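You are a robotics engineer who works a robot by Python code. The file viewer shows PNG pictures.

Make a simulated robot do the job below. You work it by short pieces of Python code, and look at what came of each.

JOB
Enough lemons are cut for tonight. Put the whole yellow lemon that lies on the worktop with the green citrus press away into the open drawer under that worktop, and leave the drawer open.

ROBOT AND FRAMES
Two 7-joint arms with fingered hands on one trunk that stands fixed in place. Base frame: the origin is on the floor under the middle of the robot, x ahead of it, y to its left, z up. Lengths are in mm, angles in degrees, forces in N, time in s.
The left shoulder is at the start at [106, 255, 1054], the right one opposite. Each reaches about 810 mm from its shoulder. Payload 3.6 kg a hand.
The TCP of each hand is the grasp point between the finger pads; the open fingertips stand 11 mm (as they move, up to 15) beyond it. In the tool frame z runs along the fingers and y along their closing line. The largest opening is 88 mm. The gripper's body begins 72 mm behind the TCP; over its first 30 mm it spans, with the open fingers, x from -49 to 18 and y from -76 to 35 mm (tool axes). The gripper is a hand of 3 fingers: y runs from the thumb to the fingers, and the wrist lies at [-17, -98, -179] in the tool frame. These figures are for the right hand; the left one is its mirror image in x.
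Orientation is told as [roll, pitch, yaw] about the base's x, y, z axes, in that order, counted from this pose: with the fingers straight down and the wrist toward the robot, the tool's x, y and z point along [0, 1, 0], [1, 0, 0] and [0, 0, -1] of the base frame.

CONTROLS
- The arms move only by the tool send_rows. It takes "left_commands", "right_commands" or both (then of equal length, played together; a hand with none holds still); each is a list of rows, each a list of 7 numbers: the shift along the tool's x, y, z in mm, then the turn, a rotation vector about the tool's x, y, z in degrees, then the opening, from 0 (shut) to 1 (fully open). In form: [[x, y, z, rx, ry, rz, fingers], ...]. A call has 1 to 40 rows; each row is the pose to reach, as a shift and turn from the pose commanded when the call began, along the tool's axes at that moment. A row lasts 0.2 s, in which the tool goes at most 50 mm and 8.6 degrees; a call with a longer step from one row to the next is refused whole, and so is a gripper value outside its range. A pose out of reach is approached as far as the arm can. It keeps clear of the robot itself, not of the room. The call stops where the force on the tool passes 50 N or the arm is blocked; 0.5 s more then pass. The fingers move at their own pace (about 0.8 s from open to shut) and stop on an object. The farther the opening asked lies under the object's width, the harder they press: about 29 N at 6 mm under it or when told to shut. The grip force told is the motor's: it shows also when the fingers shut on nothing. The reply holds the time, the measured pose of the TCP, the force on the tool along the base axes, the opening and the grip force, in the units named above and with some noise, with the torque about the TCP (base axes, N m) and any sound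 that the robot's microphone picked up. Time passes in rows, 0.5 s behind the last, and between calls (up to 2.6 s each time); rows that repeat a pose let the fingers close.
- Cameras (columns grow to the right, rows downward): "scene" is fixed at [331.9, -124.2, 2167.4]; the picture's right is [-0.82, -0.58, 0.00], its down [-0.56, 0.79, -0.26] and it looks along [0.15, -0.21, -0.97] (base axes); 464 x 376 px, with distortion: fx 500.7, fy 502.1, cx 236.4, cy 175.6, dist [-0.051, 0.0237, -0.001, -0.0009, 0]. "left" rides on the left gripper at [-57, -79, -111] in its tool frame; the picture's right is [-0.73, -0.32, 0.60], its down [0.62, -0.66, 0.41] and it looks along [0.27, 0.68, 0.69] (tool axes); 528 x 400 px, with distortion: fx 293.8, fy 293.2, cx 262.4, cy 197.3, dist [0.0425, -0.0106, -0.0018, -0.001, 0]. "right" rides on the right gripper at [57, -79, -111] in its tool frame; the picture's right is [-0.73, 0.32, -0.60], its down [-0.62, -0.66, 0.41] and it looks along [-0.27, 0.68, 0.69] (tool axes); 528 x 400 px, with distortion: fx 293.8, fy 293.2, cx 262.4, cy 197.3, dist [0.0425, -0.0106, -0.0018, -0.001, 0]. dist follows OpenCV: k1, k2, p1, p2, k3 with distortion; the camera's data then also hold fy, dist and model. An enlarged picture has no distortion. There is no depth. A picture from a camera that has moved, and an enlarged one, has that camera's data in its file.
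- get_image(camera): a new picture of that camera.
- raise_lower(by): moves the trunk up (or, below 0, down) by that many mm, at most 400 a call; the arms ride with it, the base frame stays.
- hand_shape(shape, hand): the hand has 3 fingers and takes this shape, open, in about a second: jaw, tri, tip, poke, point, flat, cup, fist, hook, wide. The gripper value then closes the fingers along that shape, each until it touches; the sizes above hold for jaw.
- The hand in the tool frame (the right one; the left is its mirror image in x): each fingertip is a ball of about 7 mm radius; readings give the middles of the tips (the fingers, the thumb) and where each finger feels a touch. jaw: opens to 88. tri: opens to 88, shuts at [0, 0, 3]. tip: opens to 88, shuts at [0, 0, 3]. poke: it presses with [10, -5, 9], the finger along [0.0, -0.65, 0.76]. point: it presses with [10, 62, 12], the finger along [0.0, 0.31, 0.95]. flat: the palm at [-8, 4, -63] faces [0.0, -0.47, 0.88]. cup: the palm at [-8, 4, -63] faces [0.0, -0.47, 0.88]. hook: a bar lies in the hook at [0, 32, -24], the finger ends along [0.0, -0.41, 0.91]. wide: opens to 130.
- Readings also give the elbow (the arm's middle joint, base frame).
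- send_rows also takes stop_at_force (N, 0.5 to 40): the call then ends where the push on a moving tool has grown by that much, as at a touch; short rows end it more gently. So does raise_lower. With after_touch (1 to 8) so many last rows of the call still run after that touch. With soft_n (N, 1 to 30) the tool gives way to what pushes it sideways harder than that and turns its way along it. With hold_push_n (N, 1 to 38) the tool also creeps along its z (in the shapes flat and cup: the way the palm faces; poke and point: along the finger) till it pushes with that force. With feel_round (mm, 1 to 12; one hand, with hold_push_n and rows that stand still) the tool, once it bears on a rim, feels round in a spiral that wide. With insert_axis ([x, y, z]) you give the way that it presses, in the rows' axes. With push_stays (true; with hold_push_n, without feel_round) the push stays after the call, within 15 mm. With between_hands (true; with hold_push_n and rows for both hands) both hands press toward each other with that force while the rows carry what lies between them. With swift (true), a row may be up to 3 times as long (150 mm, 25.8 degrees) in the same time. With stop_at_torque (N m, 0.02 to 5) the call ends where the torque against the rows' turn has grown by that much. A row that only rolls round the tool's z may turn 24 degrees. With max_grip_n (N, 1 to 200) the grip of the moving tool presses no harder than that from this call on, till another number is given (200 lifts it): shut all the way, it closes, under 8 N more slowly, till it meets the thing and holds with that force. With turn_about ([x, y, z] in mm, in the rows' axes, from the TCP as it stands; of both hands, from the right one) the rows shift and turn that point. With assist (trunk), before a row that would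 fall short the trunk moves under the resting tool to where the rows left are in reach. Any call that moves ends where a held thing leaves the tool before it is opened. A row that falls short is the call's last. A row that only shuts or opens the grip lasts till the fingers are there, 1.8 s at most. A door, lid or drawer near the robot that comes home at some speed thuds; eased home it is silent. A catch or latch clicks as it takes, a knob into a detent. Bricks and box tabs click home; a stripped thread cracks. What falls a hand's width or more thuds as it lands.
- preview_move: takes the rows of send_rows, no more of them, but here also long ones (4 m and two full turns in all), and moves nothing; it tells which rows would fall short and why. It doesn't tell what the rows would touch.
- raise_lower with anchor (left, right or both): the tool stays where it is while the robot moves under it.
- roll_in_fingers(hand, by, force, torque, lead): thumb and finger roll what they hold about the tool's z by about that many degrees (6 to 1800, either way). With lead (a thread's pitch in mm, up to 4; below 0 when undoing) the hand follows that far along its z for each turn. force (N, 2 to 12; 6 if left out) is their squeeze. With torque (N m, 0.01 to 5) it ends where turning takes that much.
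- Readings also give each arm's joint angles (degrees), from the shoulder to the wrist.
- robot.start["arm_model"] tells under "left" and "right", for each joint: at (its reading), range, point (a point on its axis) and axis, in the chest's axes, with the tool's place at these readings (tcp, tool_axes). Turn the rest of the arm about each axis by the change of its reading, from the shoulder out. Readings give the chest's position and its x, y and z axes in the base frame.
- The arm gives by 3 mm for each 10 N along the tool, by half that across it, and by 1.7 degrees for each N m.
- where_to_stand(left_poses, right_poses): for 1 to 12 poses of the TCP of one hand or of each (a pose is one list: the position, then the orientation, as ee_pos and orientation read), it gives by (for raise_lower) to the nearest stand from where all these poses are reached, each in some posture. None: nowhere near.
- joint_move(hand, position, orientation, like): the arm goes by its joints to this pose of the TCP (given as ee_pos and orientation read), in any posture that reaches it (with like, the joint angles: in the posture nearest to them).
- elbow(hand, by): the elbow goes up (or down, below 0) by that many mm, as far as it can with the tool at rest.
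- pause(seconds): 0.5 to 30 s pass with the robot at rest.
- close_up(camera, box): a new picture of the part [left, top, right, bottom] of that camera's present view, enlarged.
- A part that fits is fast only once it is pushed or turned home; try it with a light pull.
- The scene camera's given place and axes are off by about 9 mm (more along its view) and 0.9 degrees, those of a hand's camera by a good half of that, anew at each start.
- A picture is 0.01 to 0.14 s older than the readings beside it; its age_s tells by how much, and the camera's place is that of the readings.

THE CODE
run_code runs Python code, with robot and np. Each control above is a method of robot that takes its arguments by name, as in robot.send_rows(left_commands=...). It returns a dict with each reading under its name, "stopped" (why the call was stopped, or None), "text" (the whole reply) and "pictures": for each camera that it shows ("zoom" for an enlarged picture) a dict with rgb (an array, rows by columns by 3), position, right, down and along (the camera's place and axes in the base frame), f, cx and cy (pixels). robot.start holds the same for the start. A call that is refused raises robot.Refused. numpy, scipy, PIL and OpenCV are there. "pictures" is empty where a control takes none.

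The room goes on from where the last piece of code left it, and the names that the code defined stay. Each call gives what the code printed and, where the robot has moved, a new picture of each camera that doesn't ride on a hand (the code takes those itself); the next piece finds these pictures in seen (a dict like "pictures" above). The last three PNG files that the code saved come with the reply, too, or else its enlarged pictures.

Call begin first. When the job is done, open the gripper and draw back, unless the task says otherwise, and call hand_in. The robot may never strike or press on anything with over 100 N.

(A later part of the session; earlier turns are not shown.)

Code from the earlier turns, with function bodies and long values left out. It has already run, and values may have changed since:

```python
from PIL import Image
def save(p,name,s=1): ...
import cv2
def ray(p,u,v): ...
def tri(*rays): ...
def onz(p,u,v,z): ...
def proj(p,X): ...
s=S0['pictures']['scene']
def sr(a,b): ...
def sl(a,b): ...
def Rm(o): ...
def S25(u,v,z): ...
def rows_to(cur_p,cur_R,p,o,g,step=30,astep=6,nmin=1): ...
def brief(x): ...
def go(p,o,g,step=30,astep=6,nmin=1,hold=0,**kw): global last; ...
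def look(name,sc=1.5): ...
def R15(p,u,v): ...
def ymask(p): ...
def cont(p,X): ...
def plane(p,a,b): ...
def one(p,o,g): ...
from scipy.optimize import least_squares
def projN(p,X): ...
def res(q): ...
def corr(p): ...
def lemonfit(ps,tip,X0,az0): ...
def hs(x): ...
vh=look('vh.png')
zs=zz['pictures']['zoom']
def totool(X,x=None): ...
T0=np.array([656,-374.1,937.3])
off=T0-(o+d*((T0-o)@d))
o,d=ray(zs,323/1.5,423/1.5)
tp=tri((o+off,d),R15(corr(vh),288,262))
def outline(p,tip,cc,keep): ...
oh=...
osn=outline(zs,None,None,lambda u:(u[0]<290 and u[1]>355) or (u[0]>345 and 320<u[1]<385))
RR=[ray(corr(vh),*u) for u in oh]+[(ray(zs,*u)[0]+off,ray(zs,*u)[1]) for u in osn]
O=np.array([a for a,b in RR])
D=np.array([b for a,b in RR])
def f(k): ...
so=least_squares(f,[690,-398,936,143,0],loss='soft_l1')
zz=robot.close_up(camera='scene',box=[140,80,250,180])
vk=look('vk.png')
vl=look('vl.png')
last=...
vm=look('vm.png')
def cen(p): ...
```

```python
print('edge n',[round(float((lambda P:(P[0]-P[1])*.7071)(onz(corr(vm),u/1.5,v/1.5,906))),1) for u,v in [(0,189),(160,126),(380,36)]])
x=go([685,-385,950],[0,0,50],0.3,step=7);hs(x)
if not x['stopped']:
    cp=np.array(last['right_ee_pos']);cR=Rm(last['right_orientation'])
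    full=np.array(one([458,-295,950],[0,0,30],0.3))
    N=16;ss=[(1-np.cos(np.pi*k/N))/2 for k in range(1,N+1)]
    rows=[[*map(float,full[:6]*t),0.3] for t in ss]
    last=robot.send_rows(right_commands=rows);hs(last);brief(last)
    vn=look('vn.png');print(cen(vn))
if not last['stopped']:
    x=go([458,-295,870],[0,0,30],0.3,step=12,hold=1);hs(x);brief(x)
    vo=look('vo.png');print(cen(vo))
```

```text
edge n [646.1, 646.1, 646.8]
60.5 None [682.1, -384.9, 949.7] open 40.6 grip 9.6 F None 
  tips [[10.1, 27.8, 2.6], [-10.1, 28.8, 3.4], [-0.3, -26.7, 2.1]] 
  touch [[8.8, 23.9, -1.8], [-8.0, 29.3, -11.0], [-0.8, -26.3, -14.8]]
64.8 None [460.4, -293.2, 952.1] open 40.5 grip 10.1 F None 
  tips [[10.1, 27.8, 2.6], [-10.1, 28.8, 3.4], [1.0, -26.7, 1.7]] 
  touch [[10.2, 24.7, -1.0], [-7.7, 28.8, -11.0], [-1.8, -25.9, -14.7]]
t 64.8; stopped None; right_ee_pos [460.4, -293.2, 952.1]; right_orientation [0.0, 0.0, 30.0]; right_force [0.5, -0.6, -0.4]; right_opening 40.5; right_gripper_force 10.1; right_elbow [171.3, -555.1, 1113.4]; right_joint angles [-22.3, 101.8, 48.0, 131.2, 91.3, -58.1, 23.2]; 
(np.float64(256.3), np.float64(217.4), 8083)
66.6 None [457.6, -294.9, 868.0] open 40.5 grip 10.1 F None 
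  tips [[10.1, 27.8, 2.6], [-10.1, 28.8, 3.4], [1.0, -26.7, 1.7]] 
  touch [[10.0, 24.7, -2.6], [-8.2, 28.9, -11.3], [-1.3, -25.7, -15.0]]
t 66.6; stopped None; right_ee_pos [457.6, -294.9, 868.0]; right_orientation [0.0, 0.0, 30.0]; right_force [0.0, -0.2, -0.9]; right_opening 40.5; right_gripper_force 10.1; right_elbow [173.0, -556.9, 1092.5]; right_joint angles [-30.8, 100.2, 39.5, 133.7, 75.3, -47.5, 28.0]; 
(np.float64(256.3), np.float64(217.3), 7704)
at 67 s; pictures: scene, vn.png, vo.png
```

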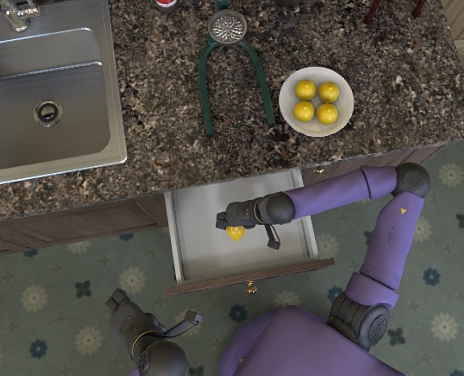

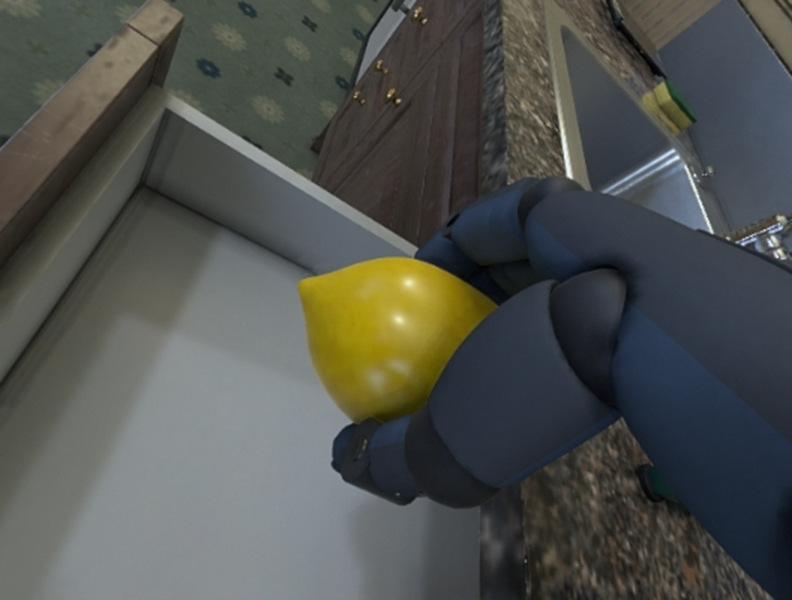

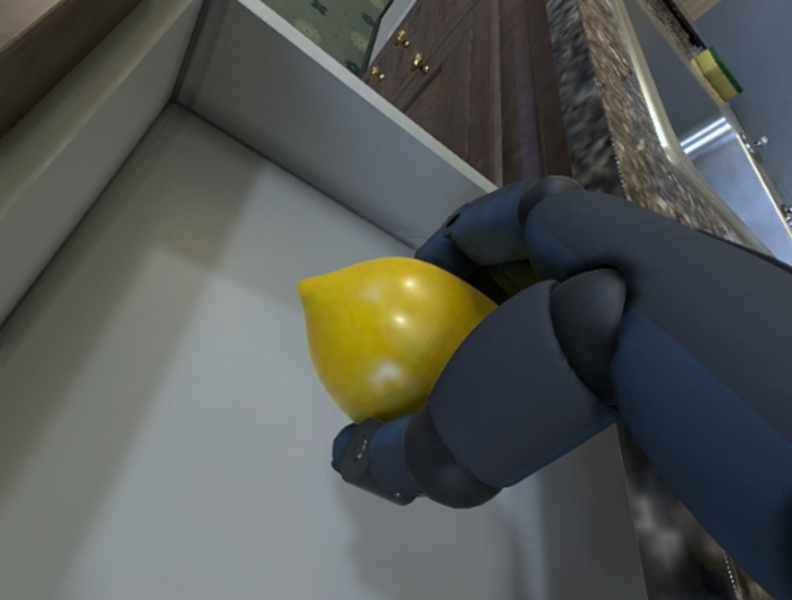

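```python
P,e=tri(R15(corr(vn),142,184),R15(corr(vo),174,100));print('floor corner',P,e,'n',(P[0]-P[1])*.7071)
for h in (850,860,870):
    print(h,[round(float((lambda P:(P[0]-P[1])*.7071)(onz(corr(p),u/1.5,v/1.5,h))),1) for p,u,v in [(vn,160,45),(vn,0,232),(vo,70,0),(vo,0,58)]])
cam=vo['position'];print('cam',cam,(cam[0]-cam[1])*.7071)
x=go([460,-298,805],[0,0,30],0.3,step=10,hold=1,stop_at_force=5);hs(x);brief(x)
vp=look('vp.png');print(cen(vp))
if not x['stopped']:
    x=go([460,-298,765],[0,0,30],0.3,step=1.5,stop_at_force=2);hs(x);brief(x)
    last=robot.pause(seconds=0.6);hs(last)
    vq=look('vq.png');print(cen(vq))
```

```text
floor corner [494.6 -96.8 765.7] [0.2, 0.2] n 418.17893999999995
850 [397.3, 397.6, 393.6, 393.8]
860 [400.1, 400.3, 398.3, 398.5]
870 [402.7, 403.0, 403.0, 403.3]
cam [ 361.5 -285.9  980.1] 457.77653999999995
69.6 None [460.0, -299.9, 806.0] open 40.5 grip 9.9 F None 
  tips [[10.1, 27.8, 2.6], [-10.1, 28.8, 3.4], [-0.2, -27.8, 3.7]] 
  touch [[8.4, 25.9, -1.4], [-8.3, 29.2, -10.9], [-1.5, -25.8, -15.0]]
t 69.6; stopped None; right_ee_pos [460.0, -299.9, 806.0]; right_orientation [0.0, 0.1, 29.9]; right_force [-0.6, 0.3, -1.7]; right_opening 40.5; right_gripper_force 9.9; right_elbow [187.7, -556.2, 1080.9]; right_joint angles [-38.7, 102.4, 34.4, 131.7, 62.4, -38.3, 34.3]; 
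(np.float64(255.4), np.float64(216.2), 7382)
74.1 stopped in row 20 (right hand): the force on the tool changed by as much as was asked; the commanded pose now lies on the row's line, as far along as the tool got [461.0, -298.0, 779.7] open 40.5 grip 9.7 F None 
  tips [[10.1, 27.8, 2.6], [-10.1, 28.8, 3.4], [-0.2, -27.8, 3.7]] 
  touch [[9.4, 24.9, -1.4], [-7.9, 29.1, -11.5], [-0.7, -25.3, -15.0]]
t 74.1; stopped stopped in row 20 (right hand): the force on the tool changed by as much as was asked; the commanded pose now lies on the row's line, as far along as the tool got; right_ee_pos [461.0, -298.0, 779.7]; right_orientation [0.0, 0.1, 29.9]; right_force [0.2, 0.4, -1.1]; right_opening 40.5; right_gripper_force 9.7; right_elbow [201.8, -553.4, 1080.6]; right_joint angles [-43.7, 104.5, 33.8, 130.4, 55.4, -34.6, 39.6]; 
74.7 None [461.0, -298.0, 779.7] open 40.5 grip 10.3 F [0.53, 0.0, -0.82] 
  tips [[10.1, 27.8, 2.6], [-10.1, 28.8, 3.4], [-0.2, -27.8, 3.7]] 
  touch [[9.2, 25.5, -1.7], [-8.2, 29.0, -10.7], [-0.9, -26.6, -15.4]]
(np.float64(256.5), np.float64(216.1), 7406)
at 75 s; pictures: scene, vp.png, vq.png
```

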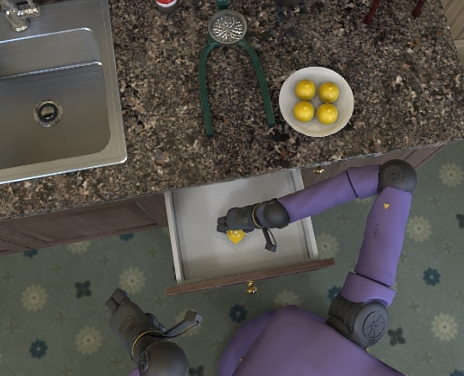

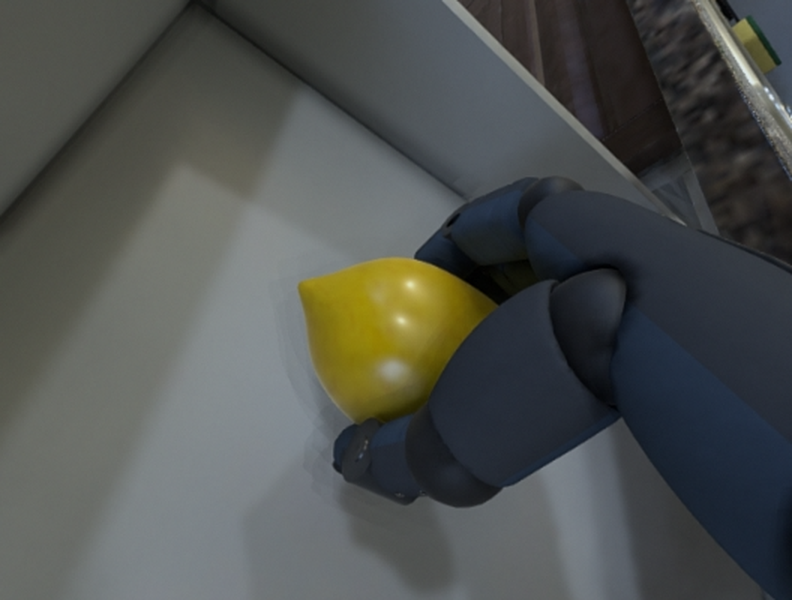

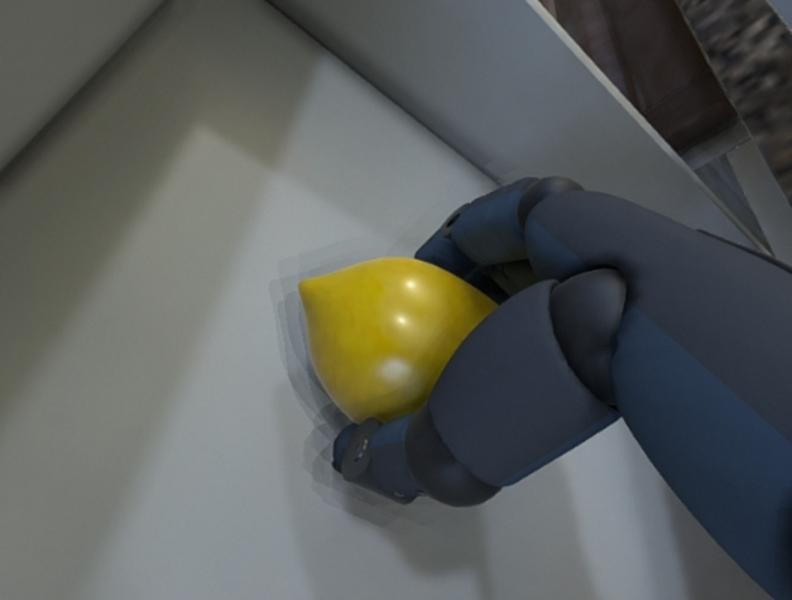

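```python
for k in range(4):
    last=robot.send_rows(right_commands=[[0,0,0.8,0,0,0,0.3]]*6);hs(last)
    if last['right_mean force'][2]>-0.2:break
```

```text
76.0 None [460.8, -298.3, 779.5] open 40.3 grip 9.8 F [0.66, 0.44, 1.1] 
  tips [[10.1, 27.8, 2.6], [-9.5, 28.8, 2.6], [-0.2, -27.8, 3.7]] 
  touch [[9.8, 25.1, -2.1], [-8.2, 29.0, -9.9], [-0.7, -26.5, -14.8]]
at 76 s; pictures: scene
```

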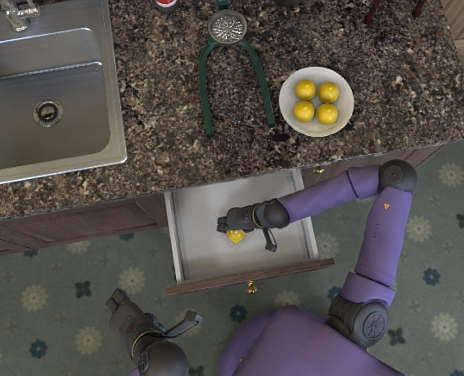

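```python
last=robot.send_rows(right_commands=[[0,0,-min(1.5,0.3*i),0,0,0,g] for i,g in enumerate((0.4,0.46,0.5,0.54,0.58,0.62,0.66,0.7,0.75,0.8,0.86,0.92,0.95,0.95,0.95))]);hs(last)
last=robot.pause(seconds=1.0);hs(last)
vr=look('vr.png')
x=go([461,-298,850],[0,0,30],0.95,step=7,hold=1,stop_at_force=5);hs(x)
vs=look('vs.png')
if not x['stopped']:
    x=go([450,-305,1000],[0,0,25],0.95,step=20,hold=1);brief(x)
    vt=look('vt.png')
```

```text
81.2 None [458.8, -296.9, 781.1] open 82.9 grip 0.1 F [-0.2, -0.09, -0.02] 
  tips [[9.4, 48.8, 2.9], [-10.0, 48.7, 3.1], [0.6, -49.7, 1.9]] 
  touch None
82.2 None [458.8, -296.9, 781.1] open 82.9 grip 0.1 F [0.02, 0.17, -0.07] 
  tips [[9.4, 48.8, 2.9], [-10.0, 48.7, 3.1], [0.6, -49.7, 1.9]] 
  touch None
85.4 None [462.0, -299.5, 851.4] open 82.9 grip 0.1 F None 
  tips [[9.4, 48.8, 2.9], [-10.0, 48.7, 3.1], [0.6, -49.7, 1.9]] 
  touch None
t 87.4; stopped None; right_ee_pos [450.5, -304.5, 1000.3]; right_orientation [0.1, -0.1, 25.1]; right_force [1.0, 0.7, -0.1]; right_opening 82.9; right_gripper_force 0.0; right_elbow [162.9, -553.8, 1119.5]; right_joint angles [-12.6, 101.6, 49.2, 130.0, 97.3, -66.3, 26.1];
at 87 s; pictures: scene, vr.png, vs.png, vt.png
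```

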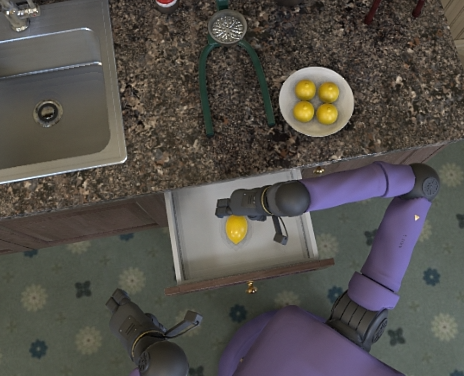

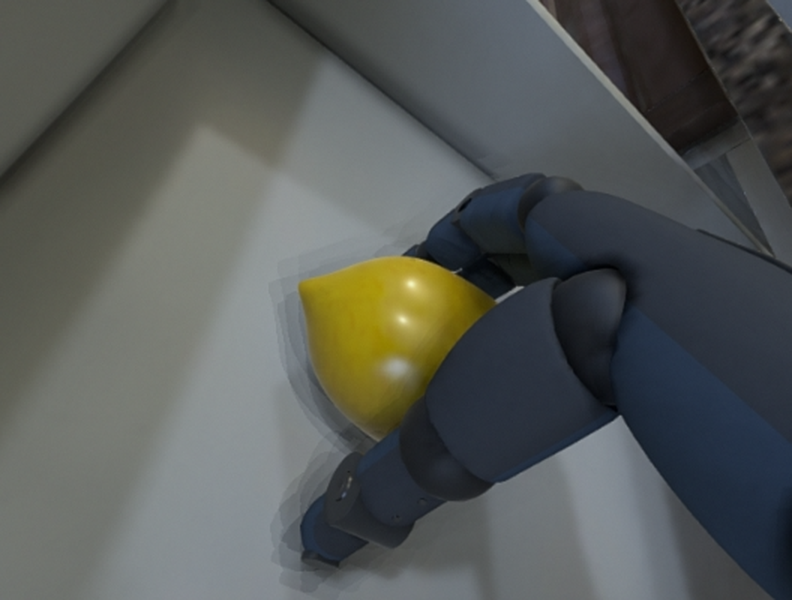

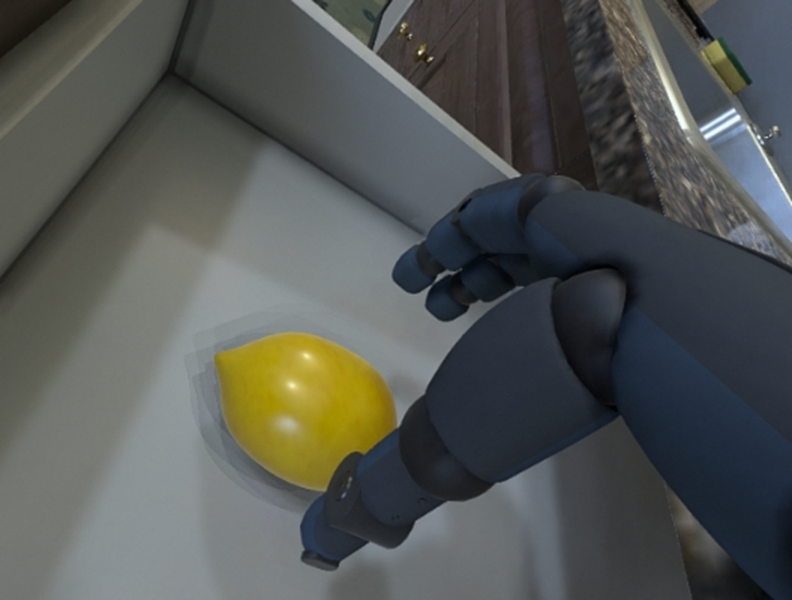

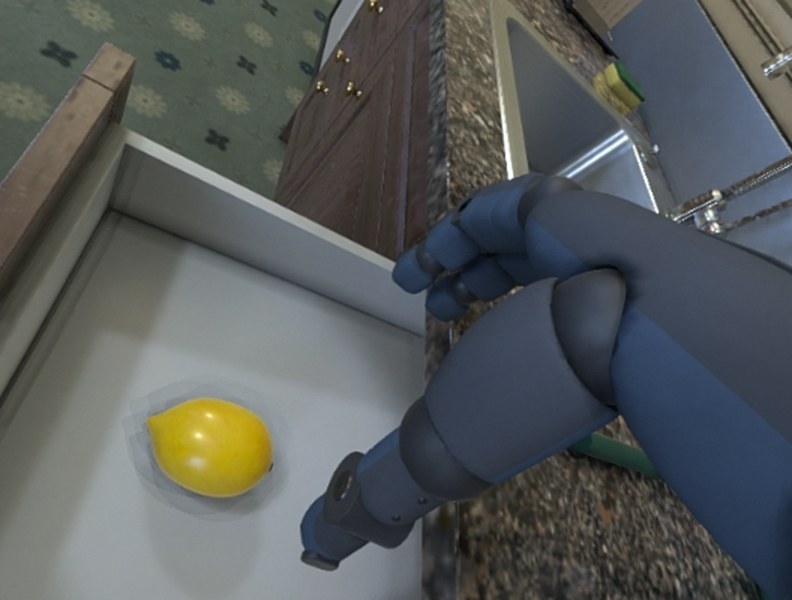

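```python
x=go([370,-440,1125],[0,0,3],1,step=25,hold=2,max_grip_n=200);brief(x)
last=robot.pause(seconds=2)
s1=robot.get_image(camera='scene')['pictures']['scene']
Image.fromarray(np.hstack([s['rgb'],s1['rgb']]).astype('uint8')).resize((1624,658),Image.LANCZOS).save('cmp.png')
zf=robot.close_up(camera='scene',box=[140,140,360,320]);save(zf['pictures']['zoom'],'zf.png',1.5)
```

```text
t 89.7; stopped None; right_ee_pos [368.0, -439.1, 1123.8]; right_orientation [0.2, 0.2, 2.9]; right_force [0.1, -0.2, 0.1]; right_opening 83.9; right_gripper_force 0.0; right_elbow [121.9, -565.3, 1077.1]; right_joint angles [9.3, 90.5, 61.5, 117.0, 101.8, -107.3, 27.2];
at 92 s; pictures: scene, cmp.png, zf.png
```

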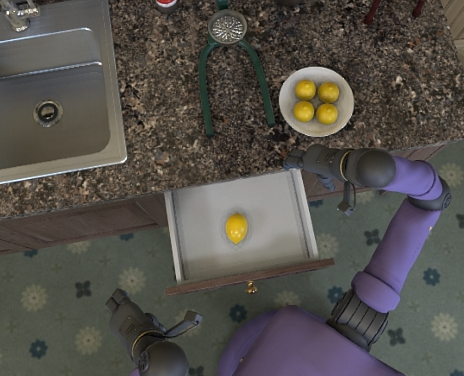

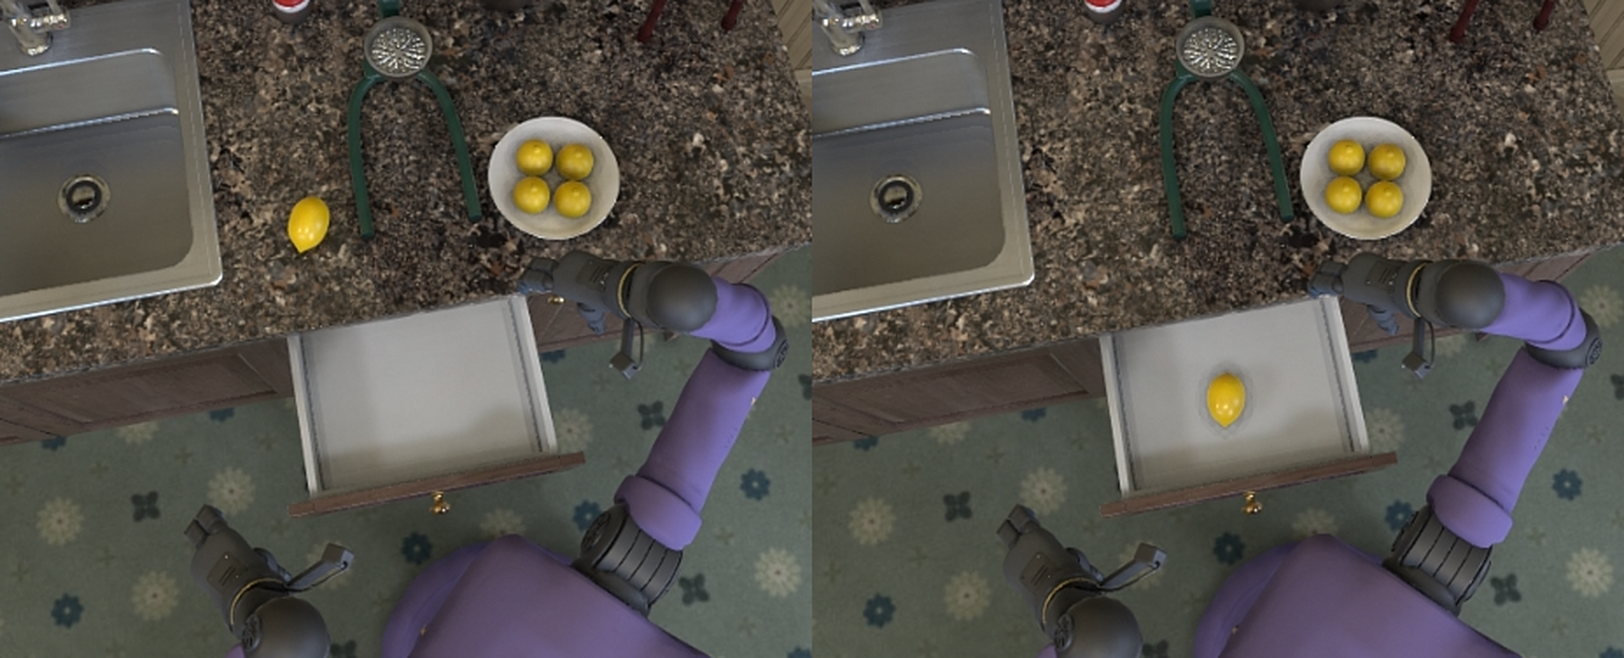

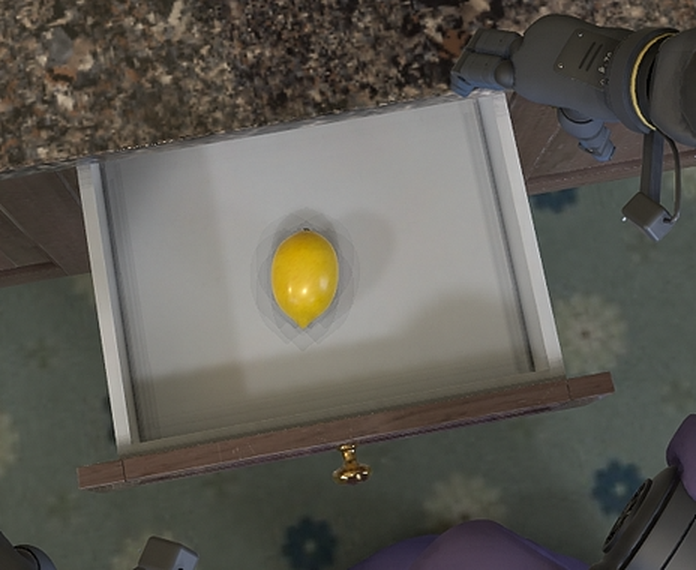

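Request:
hand_in()

```text
Handed in.
```

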